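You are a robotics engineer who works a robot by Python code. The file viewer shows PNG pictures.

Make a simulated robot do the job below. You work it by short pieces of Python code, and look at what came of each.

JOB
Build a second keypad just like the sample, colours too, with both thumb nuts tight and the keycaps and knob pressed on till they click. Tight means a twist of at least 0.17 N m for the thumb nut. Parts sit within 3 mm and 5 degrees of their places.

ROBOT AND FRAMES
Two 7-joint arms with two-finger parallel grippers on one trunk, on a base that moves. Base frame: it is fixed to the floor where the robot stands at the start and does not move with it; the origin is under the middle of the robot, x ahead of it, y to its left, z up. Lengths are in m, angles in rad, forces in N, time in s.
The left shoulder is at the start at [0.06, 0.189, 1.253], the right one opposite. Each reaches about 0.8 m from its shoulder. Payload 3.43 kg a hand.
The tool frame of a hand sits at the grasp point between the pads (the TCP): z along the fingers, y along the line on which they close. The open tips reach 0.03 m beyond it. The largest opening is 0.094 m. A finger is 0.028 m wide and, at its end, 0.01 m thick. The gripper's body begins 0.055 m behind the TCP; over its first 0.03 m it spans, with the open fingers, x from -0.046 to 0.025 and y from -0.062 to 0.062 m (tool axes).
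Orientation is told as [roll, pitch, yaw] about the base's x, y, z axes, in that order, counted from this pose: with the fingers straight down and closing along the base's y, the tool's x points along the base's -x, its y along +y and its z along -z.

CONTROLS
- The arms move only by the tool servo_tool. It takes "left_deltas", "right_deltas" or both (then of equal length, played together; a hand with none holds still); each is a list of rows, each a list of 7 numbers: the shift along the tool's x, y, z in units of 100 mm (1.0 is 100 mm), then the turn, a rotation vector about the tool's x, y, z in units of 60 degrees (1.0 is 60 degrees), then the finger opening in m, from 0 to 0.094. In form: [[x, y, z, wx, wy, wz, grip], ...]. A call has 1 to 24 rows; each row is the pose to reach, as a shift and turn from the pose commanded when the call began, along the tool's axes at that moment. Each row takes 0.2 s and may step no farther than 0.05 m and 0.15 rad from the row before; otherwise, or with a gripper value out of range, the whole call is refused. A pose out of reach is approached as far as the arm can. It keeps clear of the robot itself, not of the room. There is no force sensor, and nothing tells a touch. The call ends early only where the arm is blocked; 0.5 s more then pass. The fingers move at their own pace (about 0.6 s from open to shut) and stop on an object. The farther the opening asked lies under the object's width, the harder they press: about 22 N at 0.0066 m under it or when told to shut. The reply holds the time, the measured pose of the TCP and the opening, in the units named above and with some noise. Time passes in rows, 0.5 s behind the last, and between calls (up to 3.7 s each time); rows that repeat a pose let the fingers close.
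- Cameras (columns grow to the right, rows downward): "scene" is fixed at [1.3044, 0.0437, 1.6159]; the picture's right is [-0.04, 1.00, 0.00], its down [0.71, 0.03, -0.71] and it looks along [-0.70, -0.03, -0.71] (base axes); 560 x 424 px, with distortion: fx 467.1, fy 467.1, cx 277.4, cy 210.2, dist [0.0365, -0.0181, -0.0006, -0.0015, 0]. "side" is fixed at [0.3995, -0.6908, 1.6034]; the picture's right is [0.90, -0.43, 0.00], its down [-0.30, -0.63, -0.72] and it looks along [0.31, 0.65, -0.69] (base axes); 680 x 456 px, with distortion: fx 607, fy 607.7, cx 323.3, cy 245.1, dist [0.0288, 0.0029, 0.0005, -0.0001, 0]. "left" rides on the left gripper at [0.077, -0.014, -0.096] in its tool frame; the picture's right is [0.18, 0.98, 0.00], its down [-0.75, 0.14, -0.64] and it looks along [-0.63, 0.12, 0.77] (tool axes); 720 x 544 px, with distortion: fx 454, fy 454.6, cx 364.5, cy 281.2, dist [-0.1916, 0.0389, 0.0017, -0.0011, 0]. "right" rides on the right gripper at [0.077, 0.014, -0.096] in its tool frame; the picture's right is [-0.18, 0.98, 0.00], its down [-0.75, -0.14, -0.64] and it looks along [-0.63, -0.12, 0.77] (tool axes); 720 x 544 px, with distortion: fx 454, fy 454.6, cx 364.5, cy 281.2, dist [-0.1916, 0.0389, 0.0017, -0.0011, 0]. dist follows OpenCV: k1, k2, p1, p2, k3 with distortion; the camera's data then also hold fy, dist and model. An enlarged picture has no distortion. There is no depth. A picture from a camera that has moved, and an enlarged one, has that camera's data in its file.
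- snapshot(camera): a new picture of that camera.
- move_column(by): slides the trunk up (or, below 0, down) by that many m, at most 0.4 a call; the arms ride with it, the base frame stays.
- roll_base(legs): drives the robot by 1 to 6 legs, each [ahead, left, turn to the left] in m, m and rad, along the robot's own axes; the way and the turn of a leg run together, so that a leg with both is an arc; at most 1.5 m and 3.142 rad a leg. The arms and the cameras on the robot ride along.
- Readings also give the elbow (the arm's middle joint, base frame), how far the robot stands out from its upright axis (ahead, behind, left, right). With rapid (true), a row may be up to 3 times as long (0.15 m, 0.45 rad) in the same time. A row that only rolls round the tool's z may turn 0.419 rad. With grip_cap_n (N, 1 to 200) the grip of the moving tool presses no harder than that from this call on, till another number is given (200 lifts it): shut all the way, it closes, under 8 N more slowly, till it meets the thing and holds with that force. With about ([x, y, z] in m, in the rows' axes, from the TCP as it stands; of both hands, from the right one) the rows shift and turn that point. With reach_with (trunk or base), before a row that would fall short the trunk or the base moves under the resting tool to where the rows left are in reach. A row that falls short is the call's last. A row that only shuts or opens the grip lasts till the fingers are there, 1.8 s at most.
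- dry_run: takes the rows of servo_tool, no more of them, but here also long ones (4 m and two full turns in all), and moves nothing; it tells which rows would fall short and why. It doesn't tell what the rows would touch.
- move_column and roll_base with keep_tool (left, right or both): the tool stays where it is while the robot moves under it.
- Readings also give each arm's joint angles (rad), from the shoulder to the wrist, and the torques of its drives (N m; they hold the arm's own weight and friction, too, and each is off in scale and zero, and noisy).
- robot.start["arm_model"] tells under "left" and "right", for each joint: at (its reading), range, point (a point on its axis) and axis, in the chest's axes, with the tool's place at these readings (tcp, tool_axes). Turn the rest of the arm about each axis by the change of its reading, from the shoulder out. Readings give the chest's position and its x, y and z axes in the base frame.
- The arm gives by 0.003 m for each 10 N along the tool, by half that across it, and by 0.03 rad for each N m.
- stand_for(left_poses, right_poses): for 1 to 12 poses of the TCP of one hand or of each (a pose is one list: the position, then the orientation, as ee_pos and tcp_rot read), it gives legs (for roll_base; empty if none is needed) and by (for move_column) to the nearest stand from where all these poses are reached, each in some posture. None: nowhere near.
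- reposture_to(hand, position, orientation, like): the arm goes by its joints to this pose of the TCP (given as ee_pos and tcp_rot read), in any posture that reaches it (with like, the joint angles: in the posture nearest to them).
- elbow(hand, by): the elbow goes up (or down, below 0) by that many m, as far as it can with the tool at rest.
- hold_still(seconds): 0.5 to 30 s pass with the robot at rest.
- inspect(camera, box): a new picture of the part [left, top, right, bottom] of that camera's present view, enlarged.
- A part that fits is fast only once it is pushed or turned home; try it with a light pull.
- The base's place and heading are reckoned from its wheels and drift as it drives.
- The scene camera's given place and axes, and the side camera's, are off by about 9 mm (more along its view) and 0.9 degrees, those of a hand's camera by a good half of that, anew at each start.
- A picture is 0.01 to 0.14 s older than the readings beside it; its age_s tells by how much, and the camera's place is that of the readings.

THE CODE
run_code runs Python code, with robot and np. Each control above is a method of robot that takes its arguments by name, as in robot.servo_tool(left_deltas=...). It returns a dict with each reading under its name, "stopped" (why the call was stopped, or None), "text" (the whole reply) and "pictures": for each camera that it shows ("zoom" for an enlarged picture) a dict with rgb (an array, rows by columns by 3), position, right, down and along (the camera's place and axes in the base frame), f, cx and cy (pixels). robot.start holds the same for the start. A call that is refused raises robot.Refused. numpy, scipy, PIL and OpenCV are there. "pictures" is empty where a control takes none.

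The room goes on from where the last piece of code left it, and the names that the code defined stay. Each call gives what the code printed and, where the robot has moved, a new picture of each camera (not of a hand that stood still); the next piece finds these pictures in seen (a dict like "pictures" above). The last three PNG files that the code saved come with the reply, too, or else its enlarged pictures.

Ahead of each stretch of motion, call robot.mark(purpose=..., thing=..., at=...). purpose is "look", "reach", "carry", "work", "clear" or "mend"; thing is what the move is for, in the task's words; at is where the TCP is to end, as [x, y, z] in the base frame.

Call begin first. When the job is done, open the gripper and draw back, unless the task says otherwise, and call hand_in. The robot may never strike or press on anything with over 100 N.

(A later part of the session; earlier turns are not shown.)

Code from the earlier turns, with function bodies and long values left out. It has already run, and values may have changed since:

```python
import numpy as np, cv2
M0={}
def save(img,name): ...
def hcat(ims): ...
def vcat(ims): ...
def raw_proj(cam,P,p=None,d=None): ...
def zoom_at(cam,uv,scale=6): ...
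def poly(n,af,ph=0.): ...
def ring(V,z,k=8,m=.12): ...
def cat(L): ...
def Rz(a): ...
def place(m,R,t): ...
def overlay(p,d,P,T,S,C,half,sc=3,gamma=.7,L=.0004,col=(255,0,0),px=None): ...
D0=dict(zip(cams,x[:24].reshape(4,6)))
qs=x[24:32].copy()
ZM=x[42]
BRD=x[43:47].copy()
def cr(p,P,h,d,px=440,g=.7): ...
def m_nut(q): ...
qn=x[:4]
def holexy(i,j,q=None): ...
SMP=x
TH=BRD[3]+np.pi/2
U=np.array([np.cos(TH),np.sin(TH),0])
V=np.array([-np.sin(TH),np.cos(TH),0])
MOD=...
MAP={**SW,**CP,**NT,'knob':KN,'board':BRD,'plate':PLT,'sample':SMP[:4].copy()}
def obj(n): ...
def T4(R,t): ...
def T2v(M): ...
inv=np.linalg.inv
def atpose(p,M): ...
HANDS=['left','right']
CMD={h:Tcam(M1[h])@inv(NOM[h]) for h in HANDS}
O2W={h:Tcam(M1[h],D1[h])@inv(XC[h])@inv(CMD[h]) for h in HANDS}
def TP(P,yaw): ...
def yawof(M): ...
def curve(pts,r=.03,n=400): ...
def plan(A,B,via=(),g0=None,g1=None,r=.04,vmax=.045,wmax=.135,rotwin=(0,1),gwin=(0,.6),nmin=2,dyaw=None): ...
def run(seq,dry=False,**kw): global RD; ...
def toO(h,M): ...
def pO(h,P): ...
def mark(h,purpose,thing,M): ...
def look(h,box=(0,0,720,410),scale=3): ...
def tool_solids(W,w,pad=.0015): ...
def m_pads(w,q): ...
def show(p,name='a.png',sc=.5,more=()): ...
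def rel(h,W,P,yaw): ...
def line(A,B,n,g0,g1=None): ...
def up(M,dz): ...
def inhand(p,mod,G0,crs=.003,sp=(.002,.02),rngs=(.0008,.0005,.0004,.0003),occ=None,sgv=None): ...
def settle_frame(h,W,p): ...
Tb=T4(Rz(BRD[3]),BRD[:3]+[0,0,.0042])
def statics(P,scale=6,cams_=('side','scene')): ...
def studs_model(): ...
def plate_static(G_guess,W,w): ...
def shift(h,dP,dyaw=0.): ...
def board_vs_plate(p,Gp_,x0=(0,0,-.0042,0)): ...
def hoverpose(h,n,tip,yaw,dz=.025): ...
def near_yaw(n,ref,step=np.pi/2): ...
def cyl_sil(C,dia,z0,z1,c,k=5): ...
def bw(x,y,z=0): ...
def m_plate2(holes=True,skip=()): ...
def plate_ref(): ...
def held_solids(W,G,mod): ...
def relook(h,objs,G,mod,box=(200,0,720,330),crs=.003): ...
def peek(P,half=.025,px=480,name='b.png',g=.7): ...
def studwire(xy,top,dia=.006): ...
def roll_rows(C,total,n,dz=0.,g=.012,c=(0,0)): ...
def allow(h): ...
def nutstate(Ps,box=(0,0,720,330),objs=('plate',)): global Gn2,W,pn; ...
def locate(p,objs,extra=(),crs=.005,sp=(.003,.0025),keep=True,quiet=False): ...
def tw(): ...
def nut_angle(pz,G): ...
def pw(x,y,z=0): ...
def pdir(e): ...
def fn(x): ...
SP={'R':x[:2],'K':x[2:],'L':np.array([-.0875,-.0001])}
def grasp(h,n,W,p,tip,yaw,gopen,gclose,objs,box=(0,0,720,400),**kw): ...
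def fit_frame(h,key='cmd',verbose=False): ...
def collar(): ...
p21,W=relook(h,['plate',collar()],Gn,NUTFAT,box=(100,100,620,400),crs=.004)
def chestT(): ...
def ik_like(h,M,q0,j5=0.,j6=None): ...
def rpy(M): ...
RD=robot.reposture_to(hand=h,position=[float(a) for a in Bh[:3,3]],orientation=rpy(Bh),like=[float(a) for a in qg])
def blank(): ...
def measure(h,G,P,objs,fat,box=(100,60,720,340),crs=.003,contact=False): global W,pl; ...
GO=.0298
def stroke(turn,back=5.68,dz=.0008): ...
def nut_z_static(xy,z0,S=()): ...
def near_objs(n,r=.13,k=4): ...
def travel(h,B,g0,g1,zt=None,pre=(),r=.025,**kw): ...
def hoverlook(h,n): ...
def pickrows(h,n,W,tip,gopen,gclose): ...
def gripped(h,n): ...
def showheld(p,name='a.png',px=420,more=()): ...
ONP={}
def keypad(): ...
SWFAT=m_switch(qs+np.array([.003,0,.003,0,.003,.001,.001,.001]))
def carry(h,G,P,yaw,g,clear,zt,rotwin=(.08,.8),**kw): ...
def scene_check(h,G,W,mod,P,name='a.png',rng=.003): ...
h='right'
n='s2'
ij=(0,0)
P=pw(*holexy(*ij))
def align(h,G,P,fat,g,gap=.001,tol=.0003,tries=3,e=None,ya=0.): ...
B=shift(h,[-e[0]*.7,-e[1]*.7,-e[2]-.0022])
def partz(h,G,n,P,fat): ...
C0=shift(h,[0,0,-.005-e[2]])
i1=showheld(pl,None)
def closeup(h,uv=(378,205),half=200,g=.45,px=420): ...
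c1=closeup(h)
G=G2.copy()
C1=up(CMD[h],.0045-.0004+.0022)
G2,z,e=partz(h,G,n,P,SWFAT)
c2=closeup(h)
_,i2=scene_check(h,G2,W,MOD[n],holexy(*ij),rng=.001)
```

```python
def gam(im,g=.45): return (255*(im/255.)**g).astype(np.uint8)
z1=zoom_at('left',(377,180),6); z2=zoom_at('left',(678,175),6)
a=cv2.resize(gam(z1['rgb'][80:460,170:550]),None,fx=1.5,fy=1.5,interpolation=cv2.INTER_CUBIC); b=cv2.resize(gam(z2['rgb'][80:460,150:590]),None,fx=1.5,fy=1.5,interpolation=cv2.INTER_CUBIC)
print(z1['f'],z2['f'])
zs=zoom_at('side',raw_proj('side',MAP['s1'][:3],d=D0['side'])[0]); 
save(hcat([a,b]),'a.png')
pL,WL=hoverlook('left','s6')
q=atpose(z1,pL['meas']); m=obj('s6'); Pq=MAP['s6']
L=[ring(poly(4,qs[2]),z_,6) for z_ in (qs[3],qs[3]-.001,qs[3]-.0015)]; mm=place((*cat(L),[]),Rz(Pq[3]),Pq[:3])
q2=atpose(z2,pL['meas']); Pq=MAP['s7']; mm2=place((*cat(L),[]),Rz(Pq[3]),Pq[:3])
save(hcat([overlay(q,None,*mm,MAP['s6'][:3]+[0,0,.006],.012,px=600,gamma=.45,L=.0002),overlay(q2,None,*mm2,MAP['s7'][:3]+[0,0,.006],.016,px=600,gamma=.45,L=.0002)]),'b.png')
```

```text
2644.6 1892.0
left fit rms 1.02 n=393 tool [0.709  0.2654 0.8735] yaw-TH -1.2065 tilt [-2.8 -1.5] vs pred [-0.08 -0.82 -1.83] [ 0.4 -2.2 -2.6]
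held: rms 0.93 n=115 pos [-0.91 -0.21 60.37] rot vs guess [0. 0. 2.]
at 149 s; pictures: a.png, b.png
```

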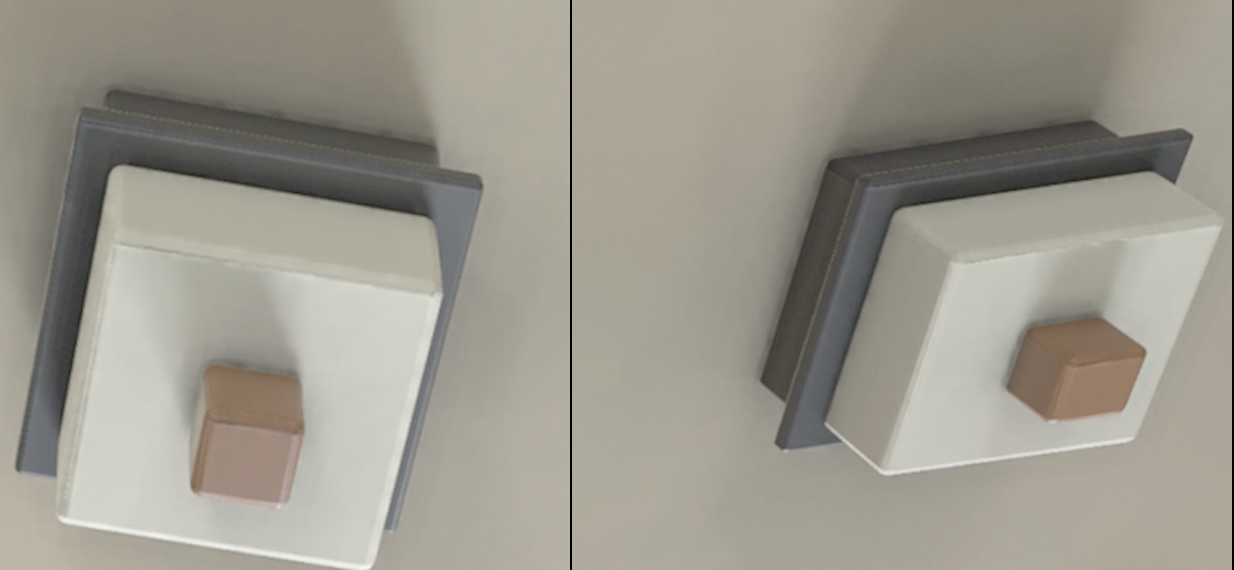

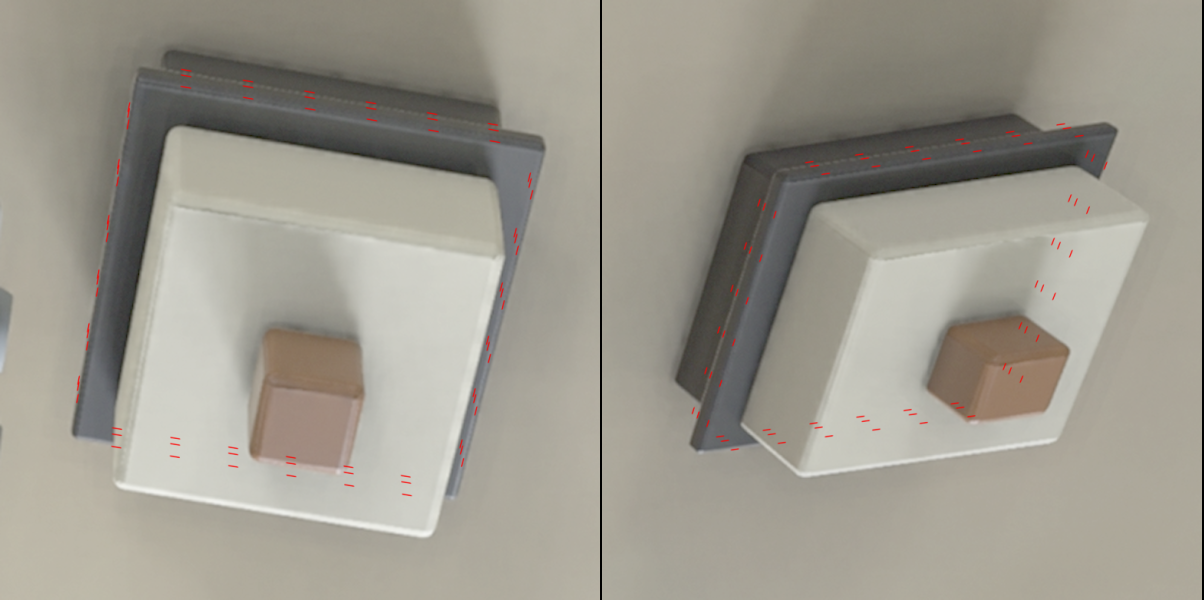

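```python
G=G2.copy()
Cp=up(CMD[h],-.0012-.0088)
run({h:line(CMD[h],Cp,3,.004)})
G2,z,e=partz(h,G,n,P,SWFAT); c1=closeup(h); G3,i2=scene_check(h,G2,W,MOD[n],holexy(*ij),rng=.001); print('pressed: part',np.round(pdir((W@G3)[:3,3]-P)*1e3,2))
run({h:line(CMD[h],up(CMD[h],.0115),3,.004)})
G2,z,e=partz(h,G,n,P,SWFAT); c2=closeup(h); G3,i3=scene_check(h,G2,W,MOD[n],holexy(*ij),rng=.001); print('pulled: part',np.round(pdir((W@G3)[:3,3]-P)*1e3,2))
save(vcat([hcat([c1,i2]),hcat([c2,i3])]),'b.png')
```

```text
right t=149.5 n=3 w=0.0125 ee-cmd [ 0.2 -0.3 -6.8 -4.  -4.   4.2] 
   q [-0.553, 0.733, 0.853, 1.548, 0.604, 0.002, -0.052] tau [0.28, -5.31, -2.64, -0.36, 0.0, -0.02, -0.07]
right fit rms 0.89 n=130 tool [ 0.6666 -0.0322  0.8675] yaw-TH -0.0090 tilt [ 6.1 -3.4] vs pred [ 1.17 -0.99 -1.61] [ 2.4 -0.2 -2.1]
   part vs target [-0.35 -0.28 -5.03] yaw 8.5 mrad
held: rms 0.84 n=96 pos [ 0.59  0.08 35.28] rot vs guess [ 0.   0.  -1.3]
   hand z -5.03  part z -4.47
   scene: plate off [-0.12 -0.05] slide -0.21 (coarse -0.2) n=58 rms 0.94 grip [ 0.7   0.09 35.1 ]
pressed: part [-0.37 -0.36 -4.29]
right t=150.3 n=3 w=0.0124 ee-cmd [ 1.4 -0.3  0.5 -0.  -0.   4.2] 
   q [-0.553, 0.721, 0.845, 1.571, 0.602, 0.003, -0.052] tau [0.28, -11.31, -5.79, -0.33, 0.13, 0.23, -0.08]
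right fit rms 0.96 n=130 tool [ 0.6668 -0.0326  0.8714] yaw-TH -0.0085 tilt [ 4.7 -0.4] vs pred [ 1.48 -0.17 -2.39] [ 2.8 -0.2 -2.5]
   part vs target [ 0.1  -0.28 -1.15] yaw 8.9 mrad
held: rms 0.81 n=96 pos [ 0.37  0.08 35.52] rot vs guess [0.  0.  5.6]
   hand z -1.15  part z -0.83
   scene: plate off [-0.13 -0.09] slide -0.55 (coarse -0.6) n=59 rms 0.84 grip [ 0.66  0.11 35.06]
pulled: part [ 0.07 -0.33 -0.36]
at 150 s; pictures: scene, side, b.png
```

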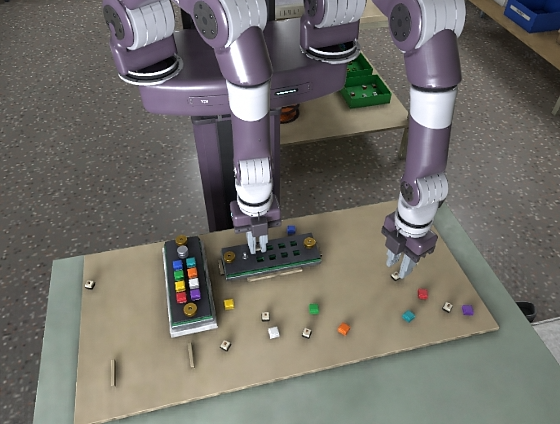

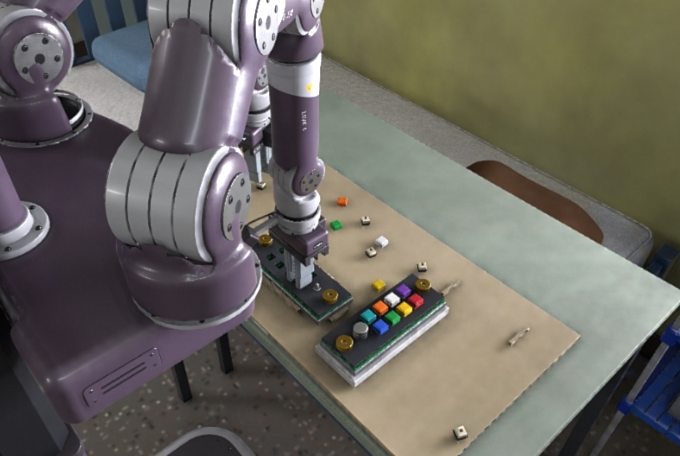

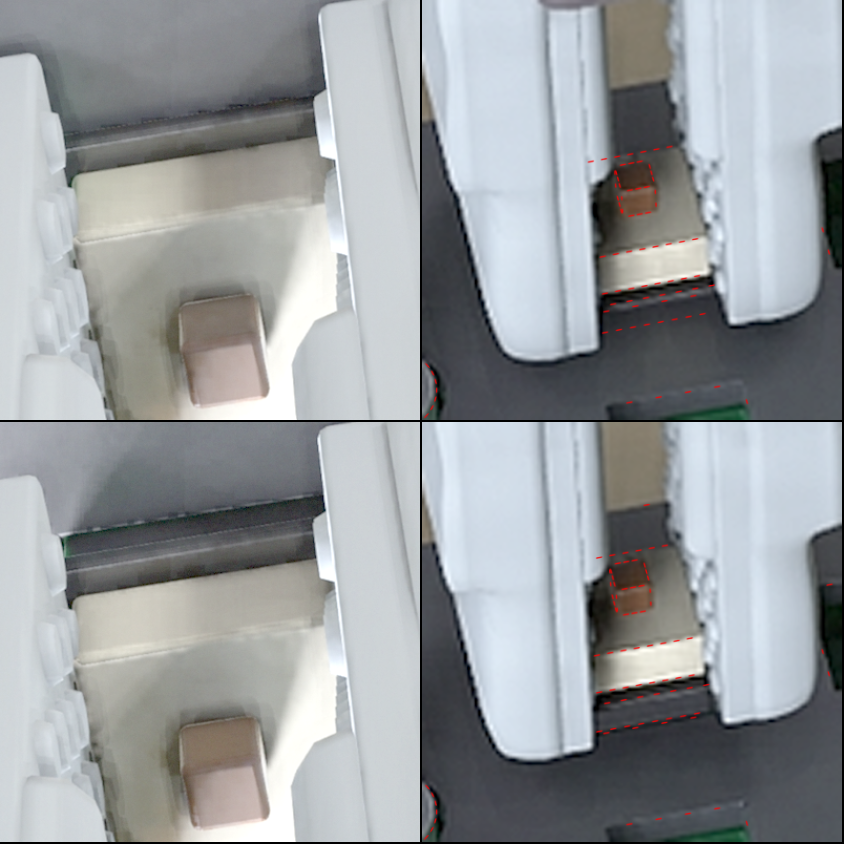

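```python
z1=zoom_at('right',(60,370),6)
RS=Rz(SMP[3]); 
def sw(i,j,z): return SMP[:3]+RS@(holexy(i,j)+[0,0,z])
q=atpose(z1,pl['meas'])
ims=[cr(q,sw(0,0,.004),.022,None,px=560,g=.5),cr(M0['left'],sw(3,0,.004),.022,D0['left'],px=560,g=.5)]
zz=statics(sw(0,1,.004)); ims2=[cr(zz['side'],sw(0,1,.004),.018,D0['side'],px=560,g=.4),cr(M0['right'],sw(0,0,.004),.022,D0['right'],px=560,g=.5)]
save(vcat([hcat(ims),hcat(ims2)]),'a.png')
```

```text
at 150 s; pictures: a.png
```

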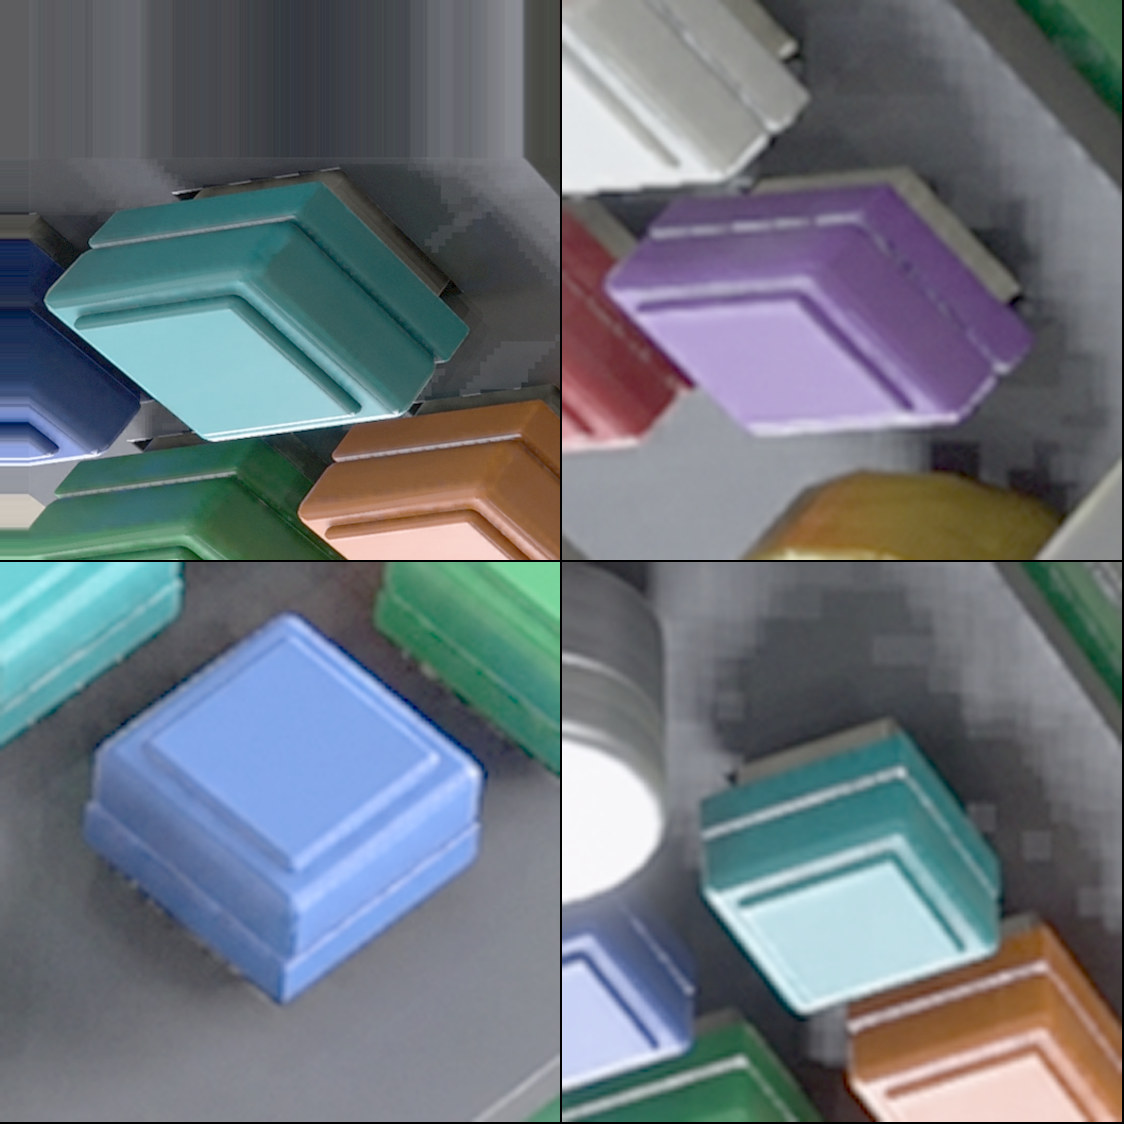

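```python
GR=G3.copy()
def uvP(u,v,z): return u*U+v*V+np.array([0,0,z])
for hh in HANDS: O2W[hh]=fit_frame(hh)[0]
h='right'; BR=toO(h,TP(uvP(.675,-.525,.925),TH)); A=CMD[h]; zt=BR[2,3]+.003
sR=plan(A,BR,via=[np.r_[A[:2,3],zt]],g0=.004,g1=.004,r=.03)
h='left'; Pn=pw(*SP['R'],0); BL=toO(h,TP(Pn+[0,0,.0345+.018],TH-3.62)); A=CMD[h]; zt=BL[2,3]+.03
dy=(yawof(BL)-yawof(A))%(2*np.pi)-2*np.pi; print(dy)
sL=plan(A,BL,via=[np.r_[A[:2,3],zt],np.r_[pO(h,uvP(.75,-.13,0))[:2],zt],np.r_[BL[:2,3],zt]],g0=.026,g1=GO,r=.04,rotwin=(.02,.92),dyaw=dy)
print(len(sR),len(sL),run({'left':sL,'right':sR},dry=True)['text'])
mark('left','mend','the right thumb nut, to take the plate off again (the switches go under it)',up(BL,-.018))
run({'left':sL,'right':sR})
Gn=T4(np.diag([1,-1,-1.]),[0,0,.0345])
MOD['nut']=m_nut(qn)
pl=look(h,box=(0,0,720,340)); W=locate(pl,keypad(),crs=.005); print('tool vs nut',np.round(pdir(W[:3,3]-Pn)*1e3,2)); show(pl,sc=.35)
```

```text
-2.4195138816328248
10 21 every row is in reach
left t=155.5 n=21 w=0.0296 ee-cmd [-1.   0.4 -0.4 -7.   5.  -3.7] 
   q [-0.808, 0.864, 0.604, 1.41, 0.014, 0.257, -2.815] tau [0.68, -14.87, -7.02, -2.75, 0.18, -0.19, -0.06]
right t=155.5 n=21 w=0.0124 ee-cmd [ 1.8 -1.6  0.3 -3.   3.   0.9] 
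   q [0.454, 0.7, 0.602, 1.695, 0.009, 0.148, -0.473] tau [0.52, -12.13, -7.44, -1.4, 0.12, 0.08, -0.12]
left fit rms 0.93 n=155 tool [ 0.6943 -0.09    0.8892] yaw-TH 2.6654 tilt [-7.3 -2.1] vs pred [-2.93 -0.51  0.33] [-2.5  0.2 -1.2]
tool vs nut [-0.26 -2.01 52.46]
at 156 s; pictures: scene, right, left, side, a.png
```

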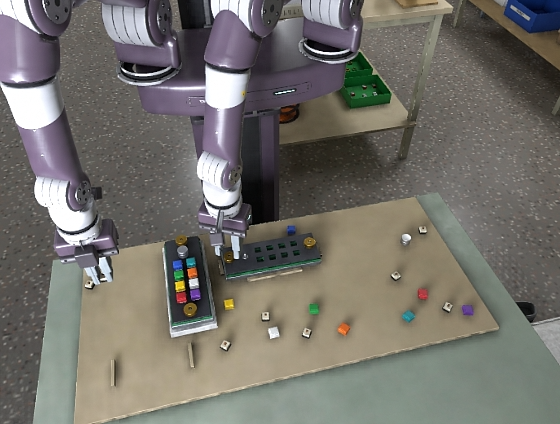

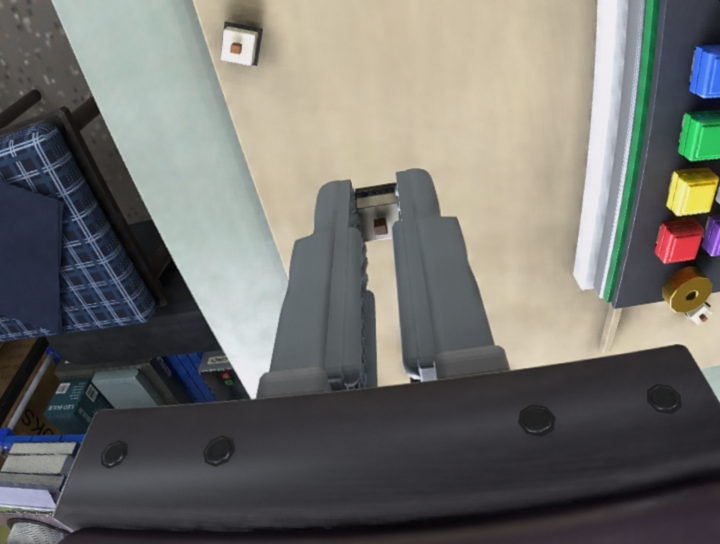

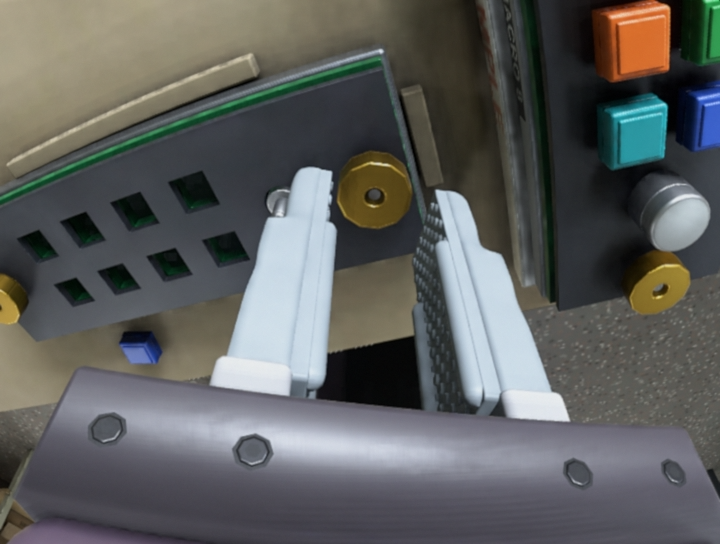

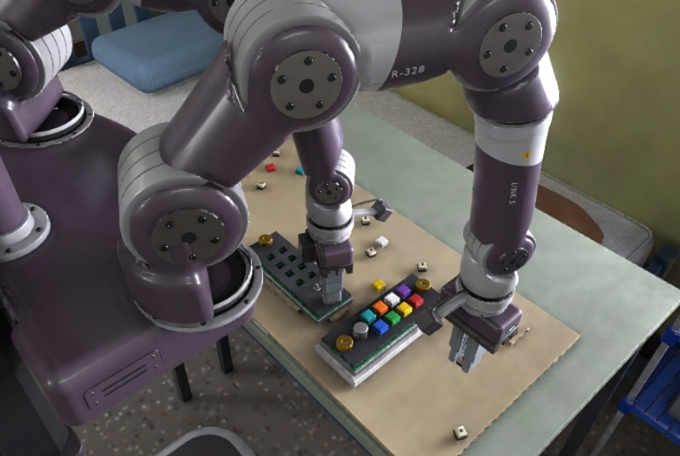

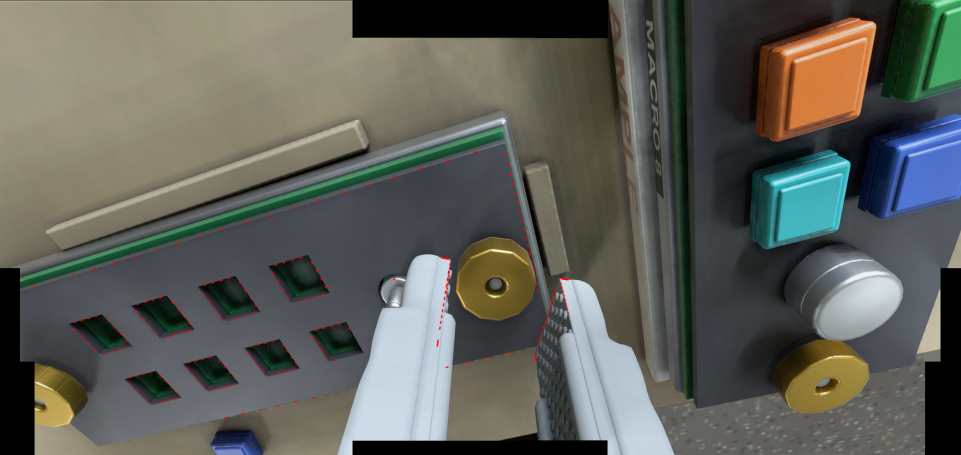

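```python
cN=(0.,0.)
B=rel(h,W,Pn+[0,0,.0343],yawof(W))
run({h:line(CMD[h],B,3,GO)+[(B,GO),(B,.012)]})
pl=look(h,box=(0,0,720,340)); W=locate(pl,keypad(),crs=.003,keep=False); print('tool vs nut',np.round(pdir(W[:3,3]-Pn)*1e3,2))
pz0=look(h,box=(270,130,490,300),scale=3.3)
run({h:roll_rows(CMD[h],-.65,3,0.,c=cN)})
pz=look(h,box=(270,130,490,300),scale=3.3)
save(hcat([cv2.resize(p_['rgb'],None,fx=.6,fy=.6) for p_ in (pz0,pz)]),'a.png')
```

```text
left t=156.9 n=5 w=0.0240 ee-cmd [ 1.6  0.7 -0.5 -5.   4.  -3.8] 
   q [-0.801, 0.927, 0.6, 1.36, 0.012, 0.248, -2.82] tau [0.12, -14.33, -6.01, -1.64, 0.27, 0.3, -0.04]
left fit rms 1.37 n=140 tool [ 0.6972 -0.0898  0.8705] yaw-TH 2.6616 tilt [-5.1  0.2] vs pred [-3.45 -0.37 -1.63] [-2.1  0.6 -3.9]
tool vs nut [ 0.32  0.83 33.85]
left t=157.9 n=3 w=0.0226 ee-cmd [-1.2  1.5  0.5 -6.   1.   7.1] 
   q [-0.801, 0.925, 0.604, 1.363, 0.017, 0.241, -2.183] tau [2.76, -13.95, -6.04, -2.12, 0.04, 0.27, 0.12]
at 158 s; pictures: scene, left, side, a.png
```

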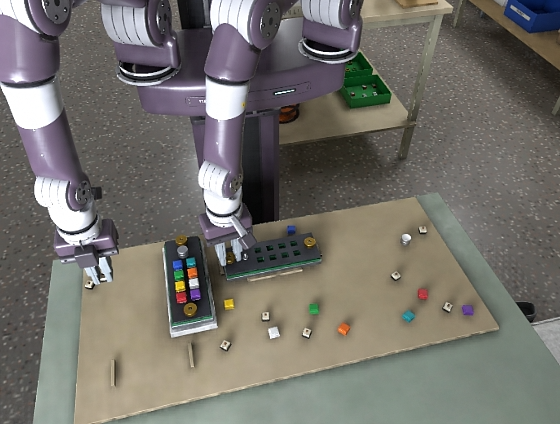

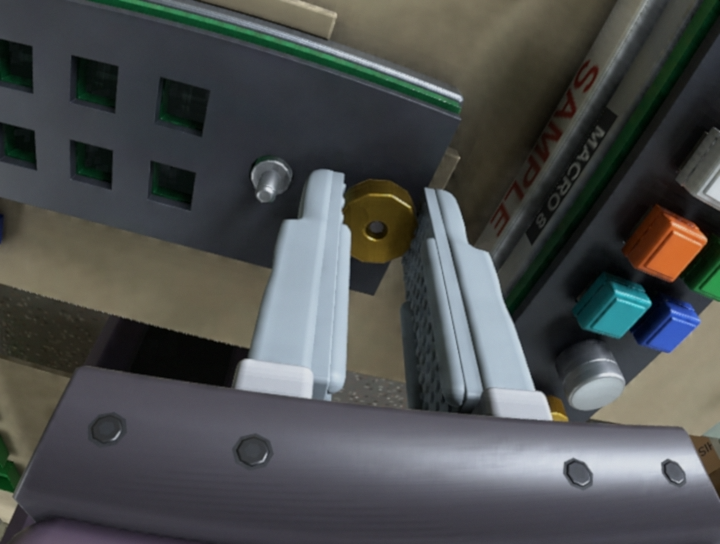

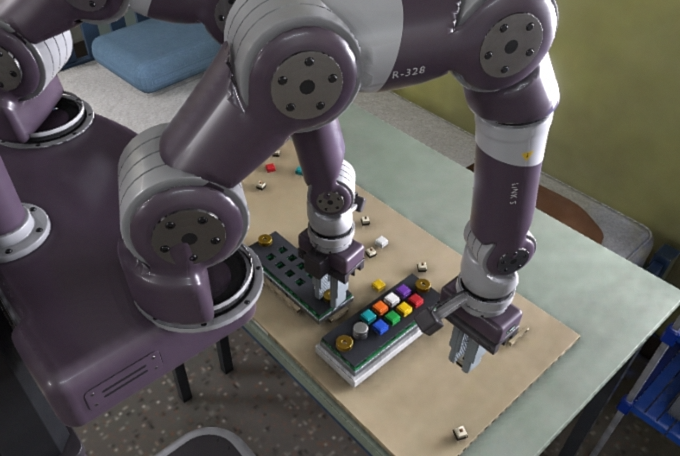

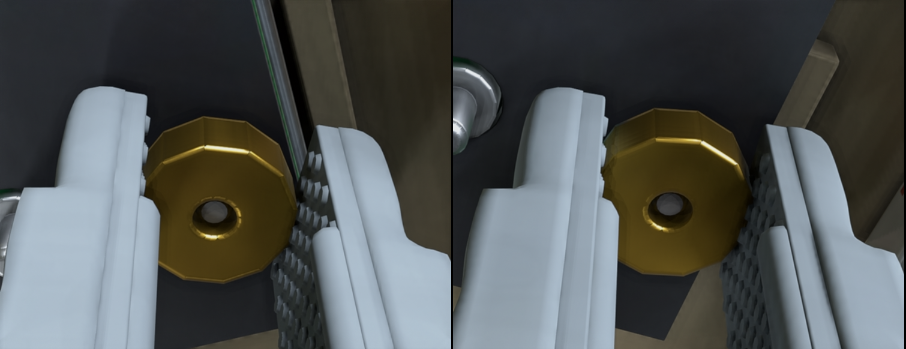

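```python
def boredepth(h='left'):
    z=zoom_at(h,(377,225),6); return gam(cv2.resize(z['rgb'][70:480,150:560],(300,300)),.7)
b0=boredepth()
run({h:roll_rows(CMD[h],-5.0,14,-.001,c=cN)})
b1=boredepth(); ims=nut_z_static(SP['R'],.001,tool_solids(O2W[h]@CMD[h],RD[h+'_width'],.002))
save(hcat([b0,b1]+ims),'b.png')
```

```text
left t=161.2 n=14 w=0.0225 ee-cmd [-1.1  0.6 -0.2  2.  -2.  -1.9] 
   q [-0.803, 0.923, 0.604, 1.358, -0.009, 0.251, 2.85] tau [2.4, -14.21, -7.32, -3.53, -0.02, -0.41, -0.03]
nut foot above plate: {'scene': 0.55}
at 161 s; pictures: scene, left, side, b.png
```

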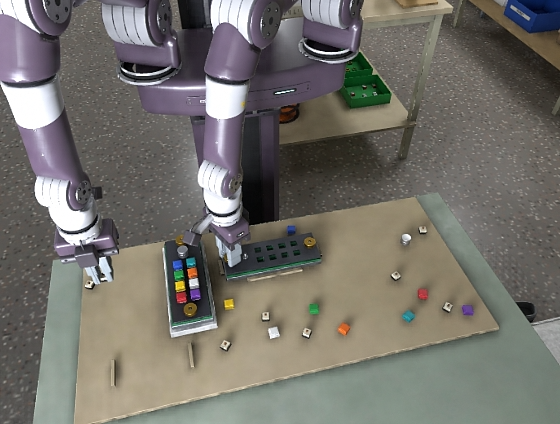

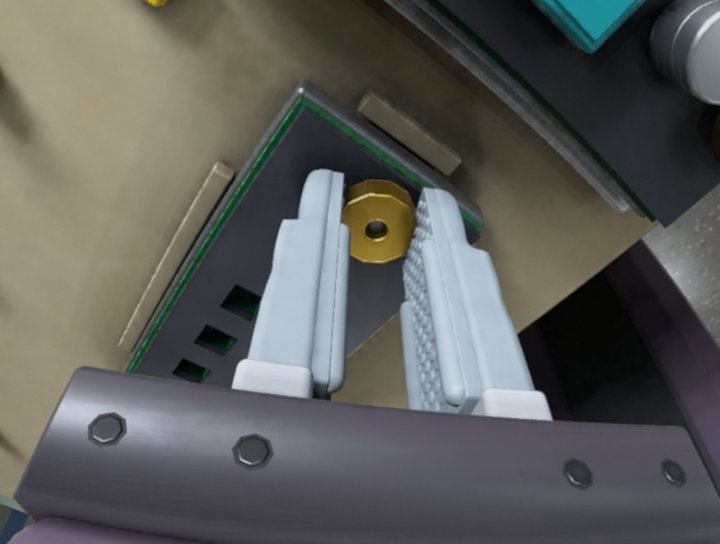

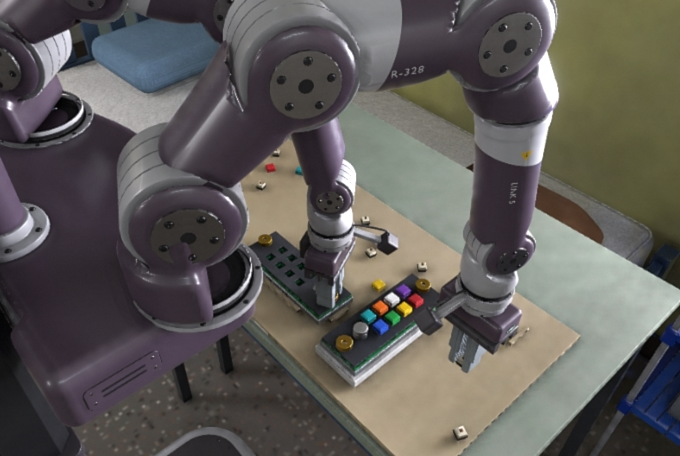

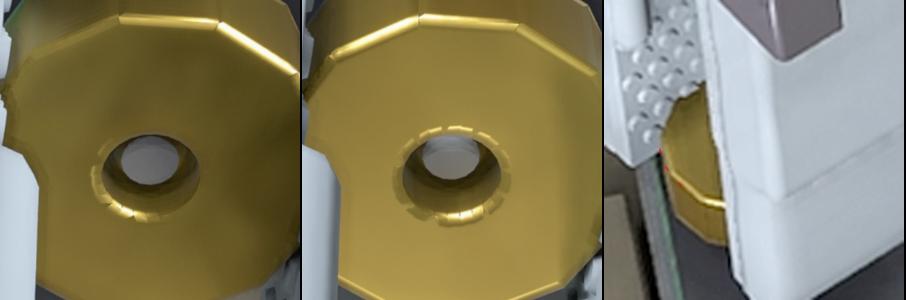

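```python
def unstroke(turn,back,dz,off=np.zeros(3)):
    C=CMD[h]; C2=C.copy(); C2[:3,3]+=off
    run({h:[(C2,GO)]+roll_rows(C2,back,int(np.ceil(back/.4+.8)),0.,g=GO,c=cN)})
    if RD['stopped']: return False
    C=CMD[h]; run({h:[(C,.012)]+roll_rows(C,-turn,int(np.ceil(turn/.4+.8)),-dz,c=cN)})
    return not RD['stopped']
ok=unstroke(5.68,5.68,.001,off=-.0006*(.72*U+.7*V))
for k in range(2): ok=ok and unstroke(5.68,5.68,.001)
ok=ok and unstroke(5.68,5.68,.003)
pl=look(h,box=(0,0,720,340)); W=locate(pl,keypad(),crs=.003,keep=False); print('tool vs nut',np.round(pdir(W[:3,3]-Pn)*1e3,2))
Gn=inhand(pl,MOD['nut'],Gn,sgv=[.0005,.002,.002,.0002,.0002,.15],crs=.003); print('foot above plate',((W@Gn)[2,3]-Pn[2])*1e3)
save(boredepth(),'b.png')
```

```text
left t=165.0 n=16 w=0.0295 ee-cmd [-0.8 -0.8 -0.1 -6.   1.   5.2] 
   q [-0.801, 0.911, 0.632, 1.34, 0.017, 0.255, -2.864] tau [1.15, -14.46, -7.08, -2.79, 0.27, -0.11, -0.08]
left t=169.0 n=16 w=0.0224 ee-cmd [-0.3  0.2  0.  -0.  -3.  -5.9] 
   q [-0.805, 0.915, 0.621, 1.344, -0.005, 0.262, 2.854] tau [0.96, -14.8, -7.77, -3.75, 0.08, -0.64, -0.03]
left t=173.1 n=16 w=0.0293 ee-cmd [-0.  -1.5  0.8 -0.   2.   1.2] 
   q [-0.805, 0.901, 0.648, 1.328, -0.002, 0.26, -2.838] tau [1.21, -14.76, -7.18, -2.96, 0.1, -0.12, -0.08]
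left t=177.0 n=16 w=0.0226 ee-cmd [-1.  -0.6  1.3 -1.  -2.  -2.9] 
   q [-0.805, 0.927, 0.602, 1.358, -0.003, 0.255, 2.85] tau [0.77, -16.44, -7.98, -3.86, 0.12, -0.83, -0.04]
left t=181.3 n=16 w=0.0291 ee-cmd [ 0.4 -1.3  0.7 -1.   3.   4.2] 
   q [-0.805, 0.913, 0.625, 1.346, -0.003, 0.253, -2.836] tau [1.08, -15.44, -6.65, -2.66, 0.16, -0.22, -0.1]
left t=185.2 n=16 w=0.0223 ee-cmd [-0.8  0.2  1.7  1.  -1.  -1.9] 
   q [-0.805, 0.906, 0.63, 1.349, -0.005, 0.255, 2.848] tau [0.83, -14.11, -6.33, -1.85, 0.12, 0.25, -0.04]
left t=189.0 n=16 w=0.0295 ee-cmd [-0.6 -0.7  1.2  1.  -1.   0.2] 
   q [-0.803, 0.899, 0.648, 1.332, 0.002, 0.264, -2.841] tau [0.54, -15.21, -6.78, -2.62, 0.29, -0.23, -0.02]
left t=192.8 n=16 w=0.0224 ee-cmd [-4.1  1.9  0.7  4.   1.   5. ] 
   q [-0.805, 0.885, 0.654, 1.34, -0.012, 0.258, 2.85] tau [1.86, -15.14, -6.6, -2.17, 0.07, -0.11, -0.15]
left fit rms 1.10 n=16 tool [ 0.6986 -0.0904  0.879 ] yaw-TH 2.0271 tilt [ 1.7 -3.4] vs pred [ 0.62 -0.92  1.86] [-0.1  0.1 -0.1]
tool vs nut [ 1.25  1.99 42.33]
held: rms 1.24 n=56 pos [ 1.81  0.28 34.63] rot vs guess [  0.    0.  -76.3]
foot above plate 7.703342365067201
at 193 s; pictures: scene, left, side, b.png
```

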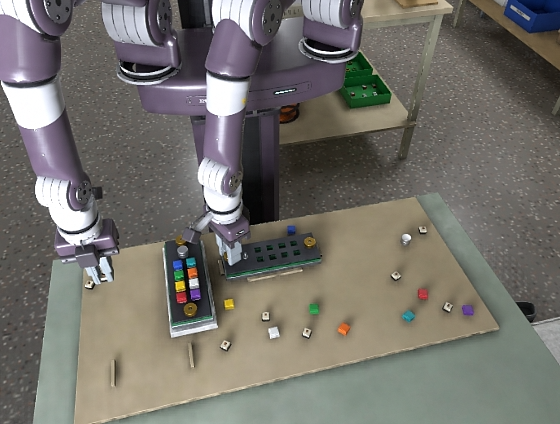

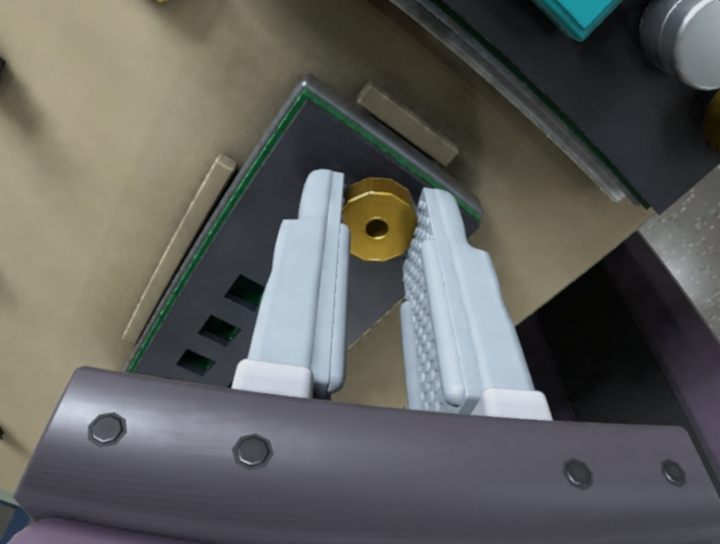

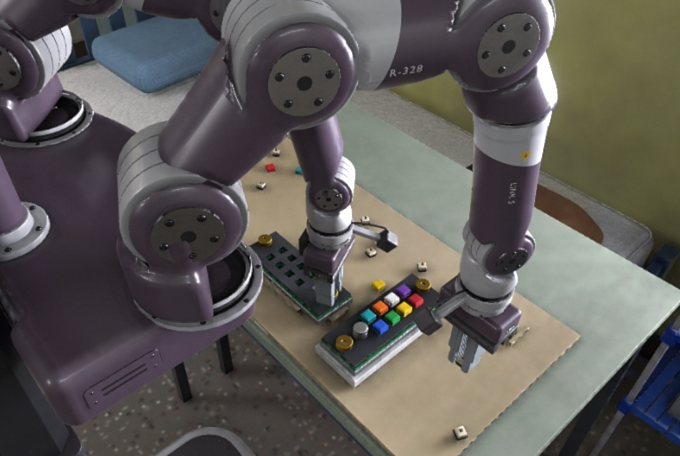

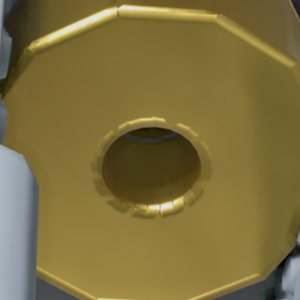

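```python
Pd=uvP(.735,-.195,ZM); y1=TH-.6
Wt=TP(Pd+[0,0,Gn[2,3]+.0003],y1); B=toO(h,Wt); A=CMD[h]; zt=A[2,3]+.028
seq=plan(A,B,via=[np.r_[A[:2,3],zt],np.r_[B[:2,3],zt]],g0=.012,g1=.012,r=.022,vmax=.03,wmax=.38,rotwin=(.08,.85),dyaw=(yawof(B)-yawof(A))%(2*np.pi)-2*np.pi)
seq=seq[:-1]+[(up(B,.002),.012),(B,.012)]
mark(h,'mend','set the right thumb nut down for now',B)
run({h:seq+[(B,.012),(B,.033)]},rapid=True)
MAP['nutB']=np.r_[Pd,0]; 
Pn=pw(*SP['L'],0); BL=toO(h,TP(Pn+[0,0,.0345+.018],TH-3.1)); A=CMD[h]; zt=BL[2,3]+.015
seq=plan(A,BL,via=[np.r_[A[:2,3],zt],np.r_[BL[:2,3],zt]],g0=.033,g1=.033,r=.02,vmax=.03,wmax=.38,rotwin=(.15,.9),dyaw=(yawof(BL)-yawof(A))%(2*np.pi)-2*np.pi)
if not RD['stopped']:
    mark(h,'mend','the left thumb nut, to take the plate off again',up(BL,-.018))
    run({h:seq},rapid=True)
del ONP['nutB']
Gs=plate_static(T4(Rz(MAP['plate'][3]),MAP['plate'][:3]),O2W[h]@CMD[h],.033); v=T2v(inv(Tb)@Gs); print('plate vs old seat (fixed cameras)',v*1e3)
MAP['plate']=np.r_[bw(v[0]+.0002,v[1],.0052),BRD[3]+v[5]]; Pn=pw(*SP['L'],0)
pl=look(h,box=(0,0,720,340)); W=locate(pl,keypad(),crs=.005); print('tool vs nut',np.round(pdir(W[:3,3]-Pn)*1e3,2),allow(h)); blank()
```

```text
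left t=195.9 n=14 w=0.0334 ee-cmd [0.1 2.9 1.2 1.  0.  0.1] 
   q [-0.483, 1.031, 0.604, 1.199, 0.005, 0.304, -0.113] tau [0.58, -15.83, -6.87, -2.97, 0.21, -0.17, -0.05]
left t=198.8 n=11 w=0.0334 ee-cmd [ 0.6 -1.1  0.5 -1.   0.  -3.9] 
   q [-0.361, 0.653, 0.876, 1.625, -0.086, -0.014, -2.642] tau [1.26, -12.07, -5.46, -1.38, 0.26, -0.08, -0.09]
rms 0.7047283815068365 [204, 221]
plate vs old seat (fixed cameras) [-1.1336  0.0848  1.0705 -4.3519  1.3853 -8.1603]
left fit rms 0.90 n=173 tool [0.6475 0.0816 0.8884] yaw-TH -3.0996 tilt [0.7 1.3] vs pred [-2.69 -0.27 -0.08] [-0.7 -0.2 -4. ]
tool vs nut [-0.96 -0.19 51.68] [3.142, -6.283]
at 199 s; pictures: scene, left, side
```

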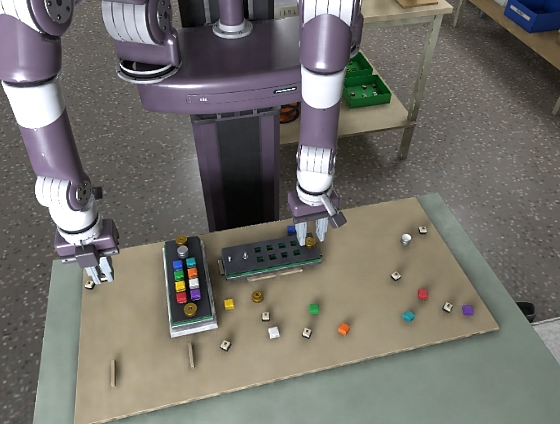

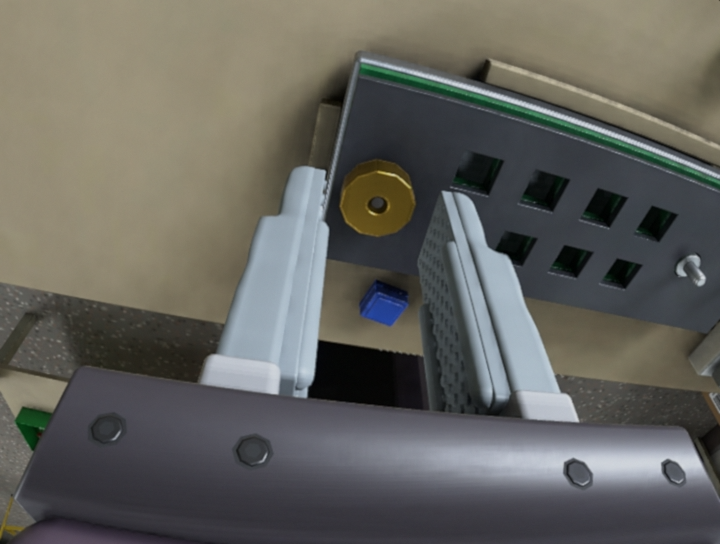

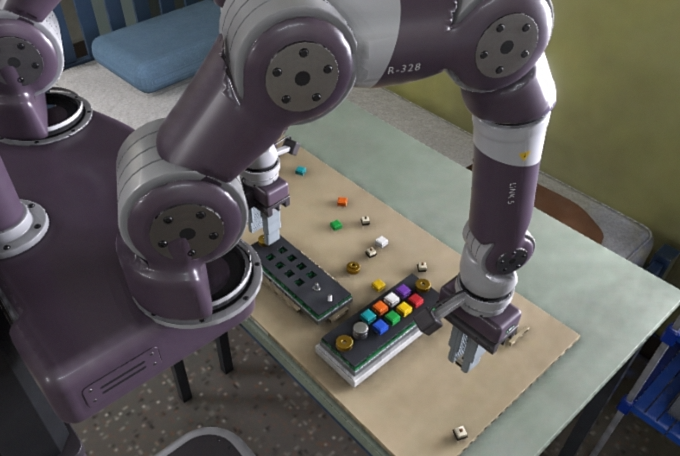

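```python
GO=.032
B=rel(h,W,Pn+[0,0,.0345],yawof(W))
run({h:line(CMD[h],B,3,.033)+[(B,.033),(B,.012)]})
b0=boredepth()
run({h:roll_rows(CMD[h],-.5,3,0.,c=cN)+roll_rows(CMD[h]@T4(Rz(-.5),[0,0,0]),-7.2,19,-.0013,c=cN)})
print(allow(h)); b1=boredepth(); save(hcat([b0,b1]),'b.png')
```

```text
left t=200.3 n=5 w=0.0230 ee-cmd [ 1.2 -1.   1.6  1.  -1.   2.1] 
   q [-0.365, 0.689, 0.925, 1.543, -0.063, -0.016, -2.665] tau [1.11, -12.38, -5.31, -1.79, 0.16, -0.06, -0.18]
left t=206.1 n=22 w=0.0226 ee-cmd [ 1.5  1.1  1.1 -4.   2.  -0.1] 
   q [-0.368, 0.644, 1.011, 1.478, 2.651, -0.005, 2.323] tau [0.45, -12.47, -7.13, -2.45, 0.24, 0.41, -0.11]
[6.283, -0.873]
at 206 s; pictures: scene, left, side, b.png
```

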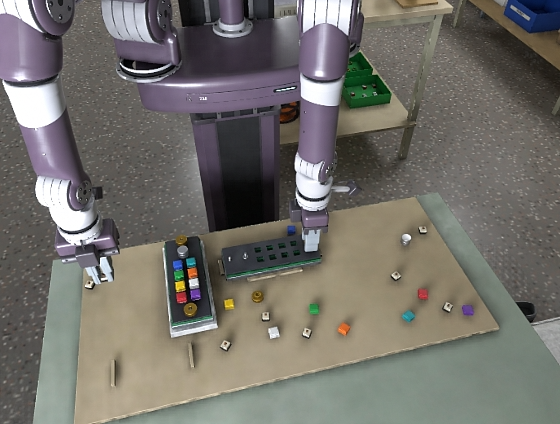

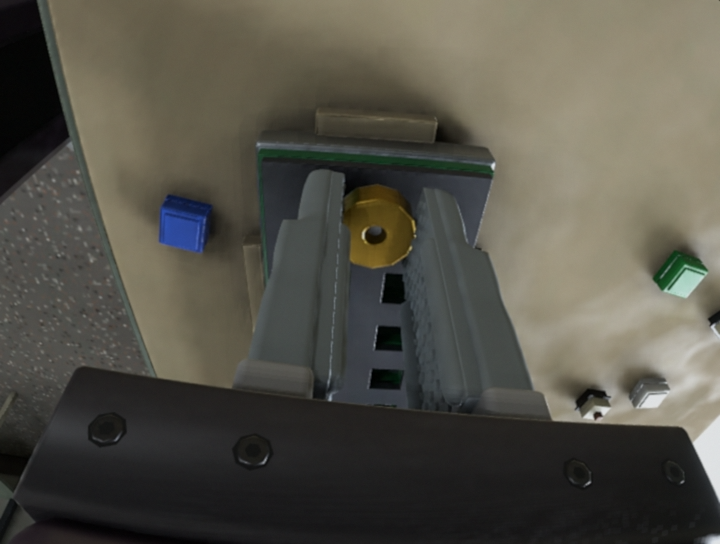

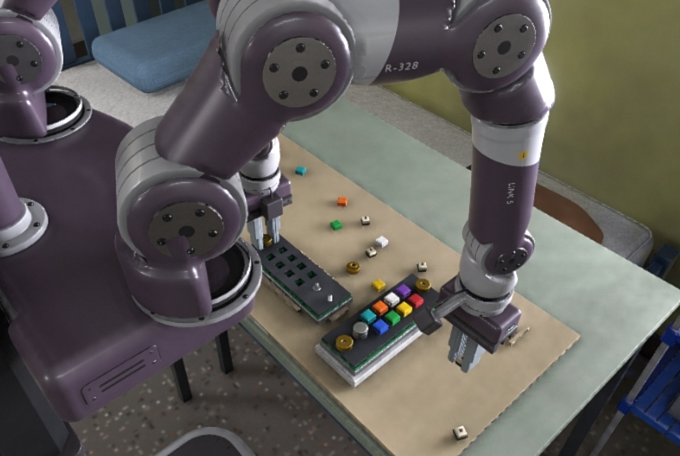

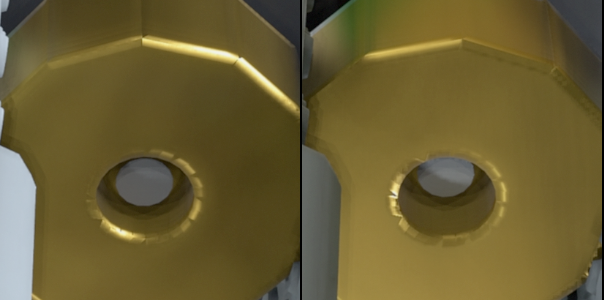

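```python
def unstroke(turn,back,dz,off=np.zeros(3)):
    C=CMD[h]; C2=C.copy(); C2[:3,3]+=off
    run({h:[(C2,GO)]+roll_rows(C2,back,int(np.ceil(back/.414+.75)),0.,g=GO,c=cN)})
    if RD['stopped']: return False
    C=CMD[h]; run({h:[(C,.012)]+roll_rows(C,-turn,int(np.ceil(turn/.414+.75)),-dz,c=cN)})
    return not RD['stopped']
ok=unstroke(9.2,9.2,.0018,off=np.array([0,0,.0008]))
ok=ok and unstroke(9.2,9.2,.004)
pl=look(h,box=(0,0,720,400)); W=locate(pl,keypad()+['blue','green','s5','white'],crs=.003,keep=False); print('tool vs nut',np.round(pdir(W[:3,3]-Pn)*1e3,2))
Gn=inhand(pl,MOD['nut'],Gn,sgv=[.001,.002,.002,.0002,.0002,.15],crs=.004); print('foot above plate',((W@Gn)[2,3]-Pn[2])*1e3,allow(h))
save(boredepth(),'b.png')
```

```text
left t=212.2 n=24 w=0.0319 ee-cmd [-2.1 -1.3 -0.7  2.  -1.   8.2] 
   q [-0.363, 0.642, 0.99, 1.506, -1.824, 0.0, -2.414] tau [1.06, -11.29, -5.84, -1.24, 0.26, -0.19, -0.02]
left t=217.7 n=24 w=0.0235 ee-cmd [ 1.6 -0.3  1.3 -1.  -1.  -6.1] 
   q [-0.367, 0.646, 0.972, 1.522, 2.475, 0.0, 2.505] tau [1.6, -12.09, -6.46, -1.82, 0.16, -0.24, -0.12]
left t=223.0 n=24 w=0.0313 ee-cmd [-1.6 -0.6  1.7  0.  -2.  10.2] 
   q [-0.367, 0.658, 0.953, 1.531, -2.124, 0.002, -2.112] tau [1.15, -11.52, -5.86, -1.43, 0.21, -0.24, -0.07]
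left t=228.5 n=24 w=0.0240 ee-cmd [ 1.   0.   1.1 -1.  -6.  -4.1] 
   q [-0.363, 0.651, 0.942, 1.552, 2.452, 0.009, 2.522] tau [1.14, -12.12, -6.3, -2.23, 0.12, 0.16, -0.1]
left fit rms 1.23 n=397 tool [0.6484 0.0802 0.8772] yaw-TH -1.6805 tilt [-8.5 -3.2] vs pred [-0.23 -0.58 -1.93] [-1.9 -1.5 -2.1]
tool vs nut [ 0.66  0.3  40.51]
held: rms 0.78 n=56 pos [ 1.3  -0.4  32.83] rot vs guess [ 0.   0.  99.9]
foot above plate 7.664250788785187 [6.283, -0.873]
at 228 s; pictures: scene, left, side, b.png
```

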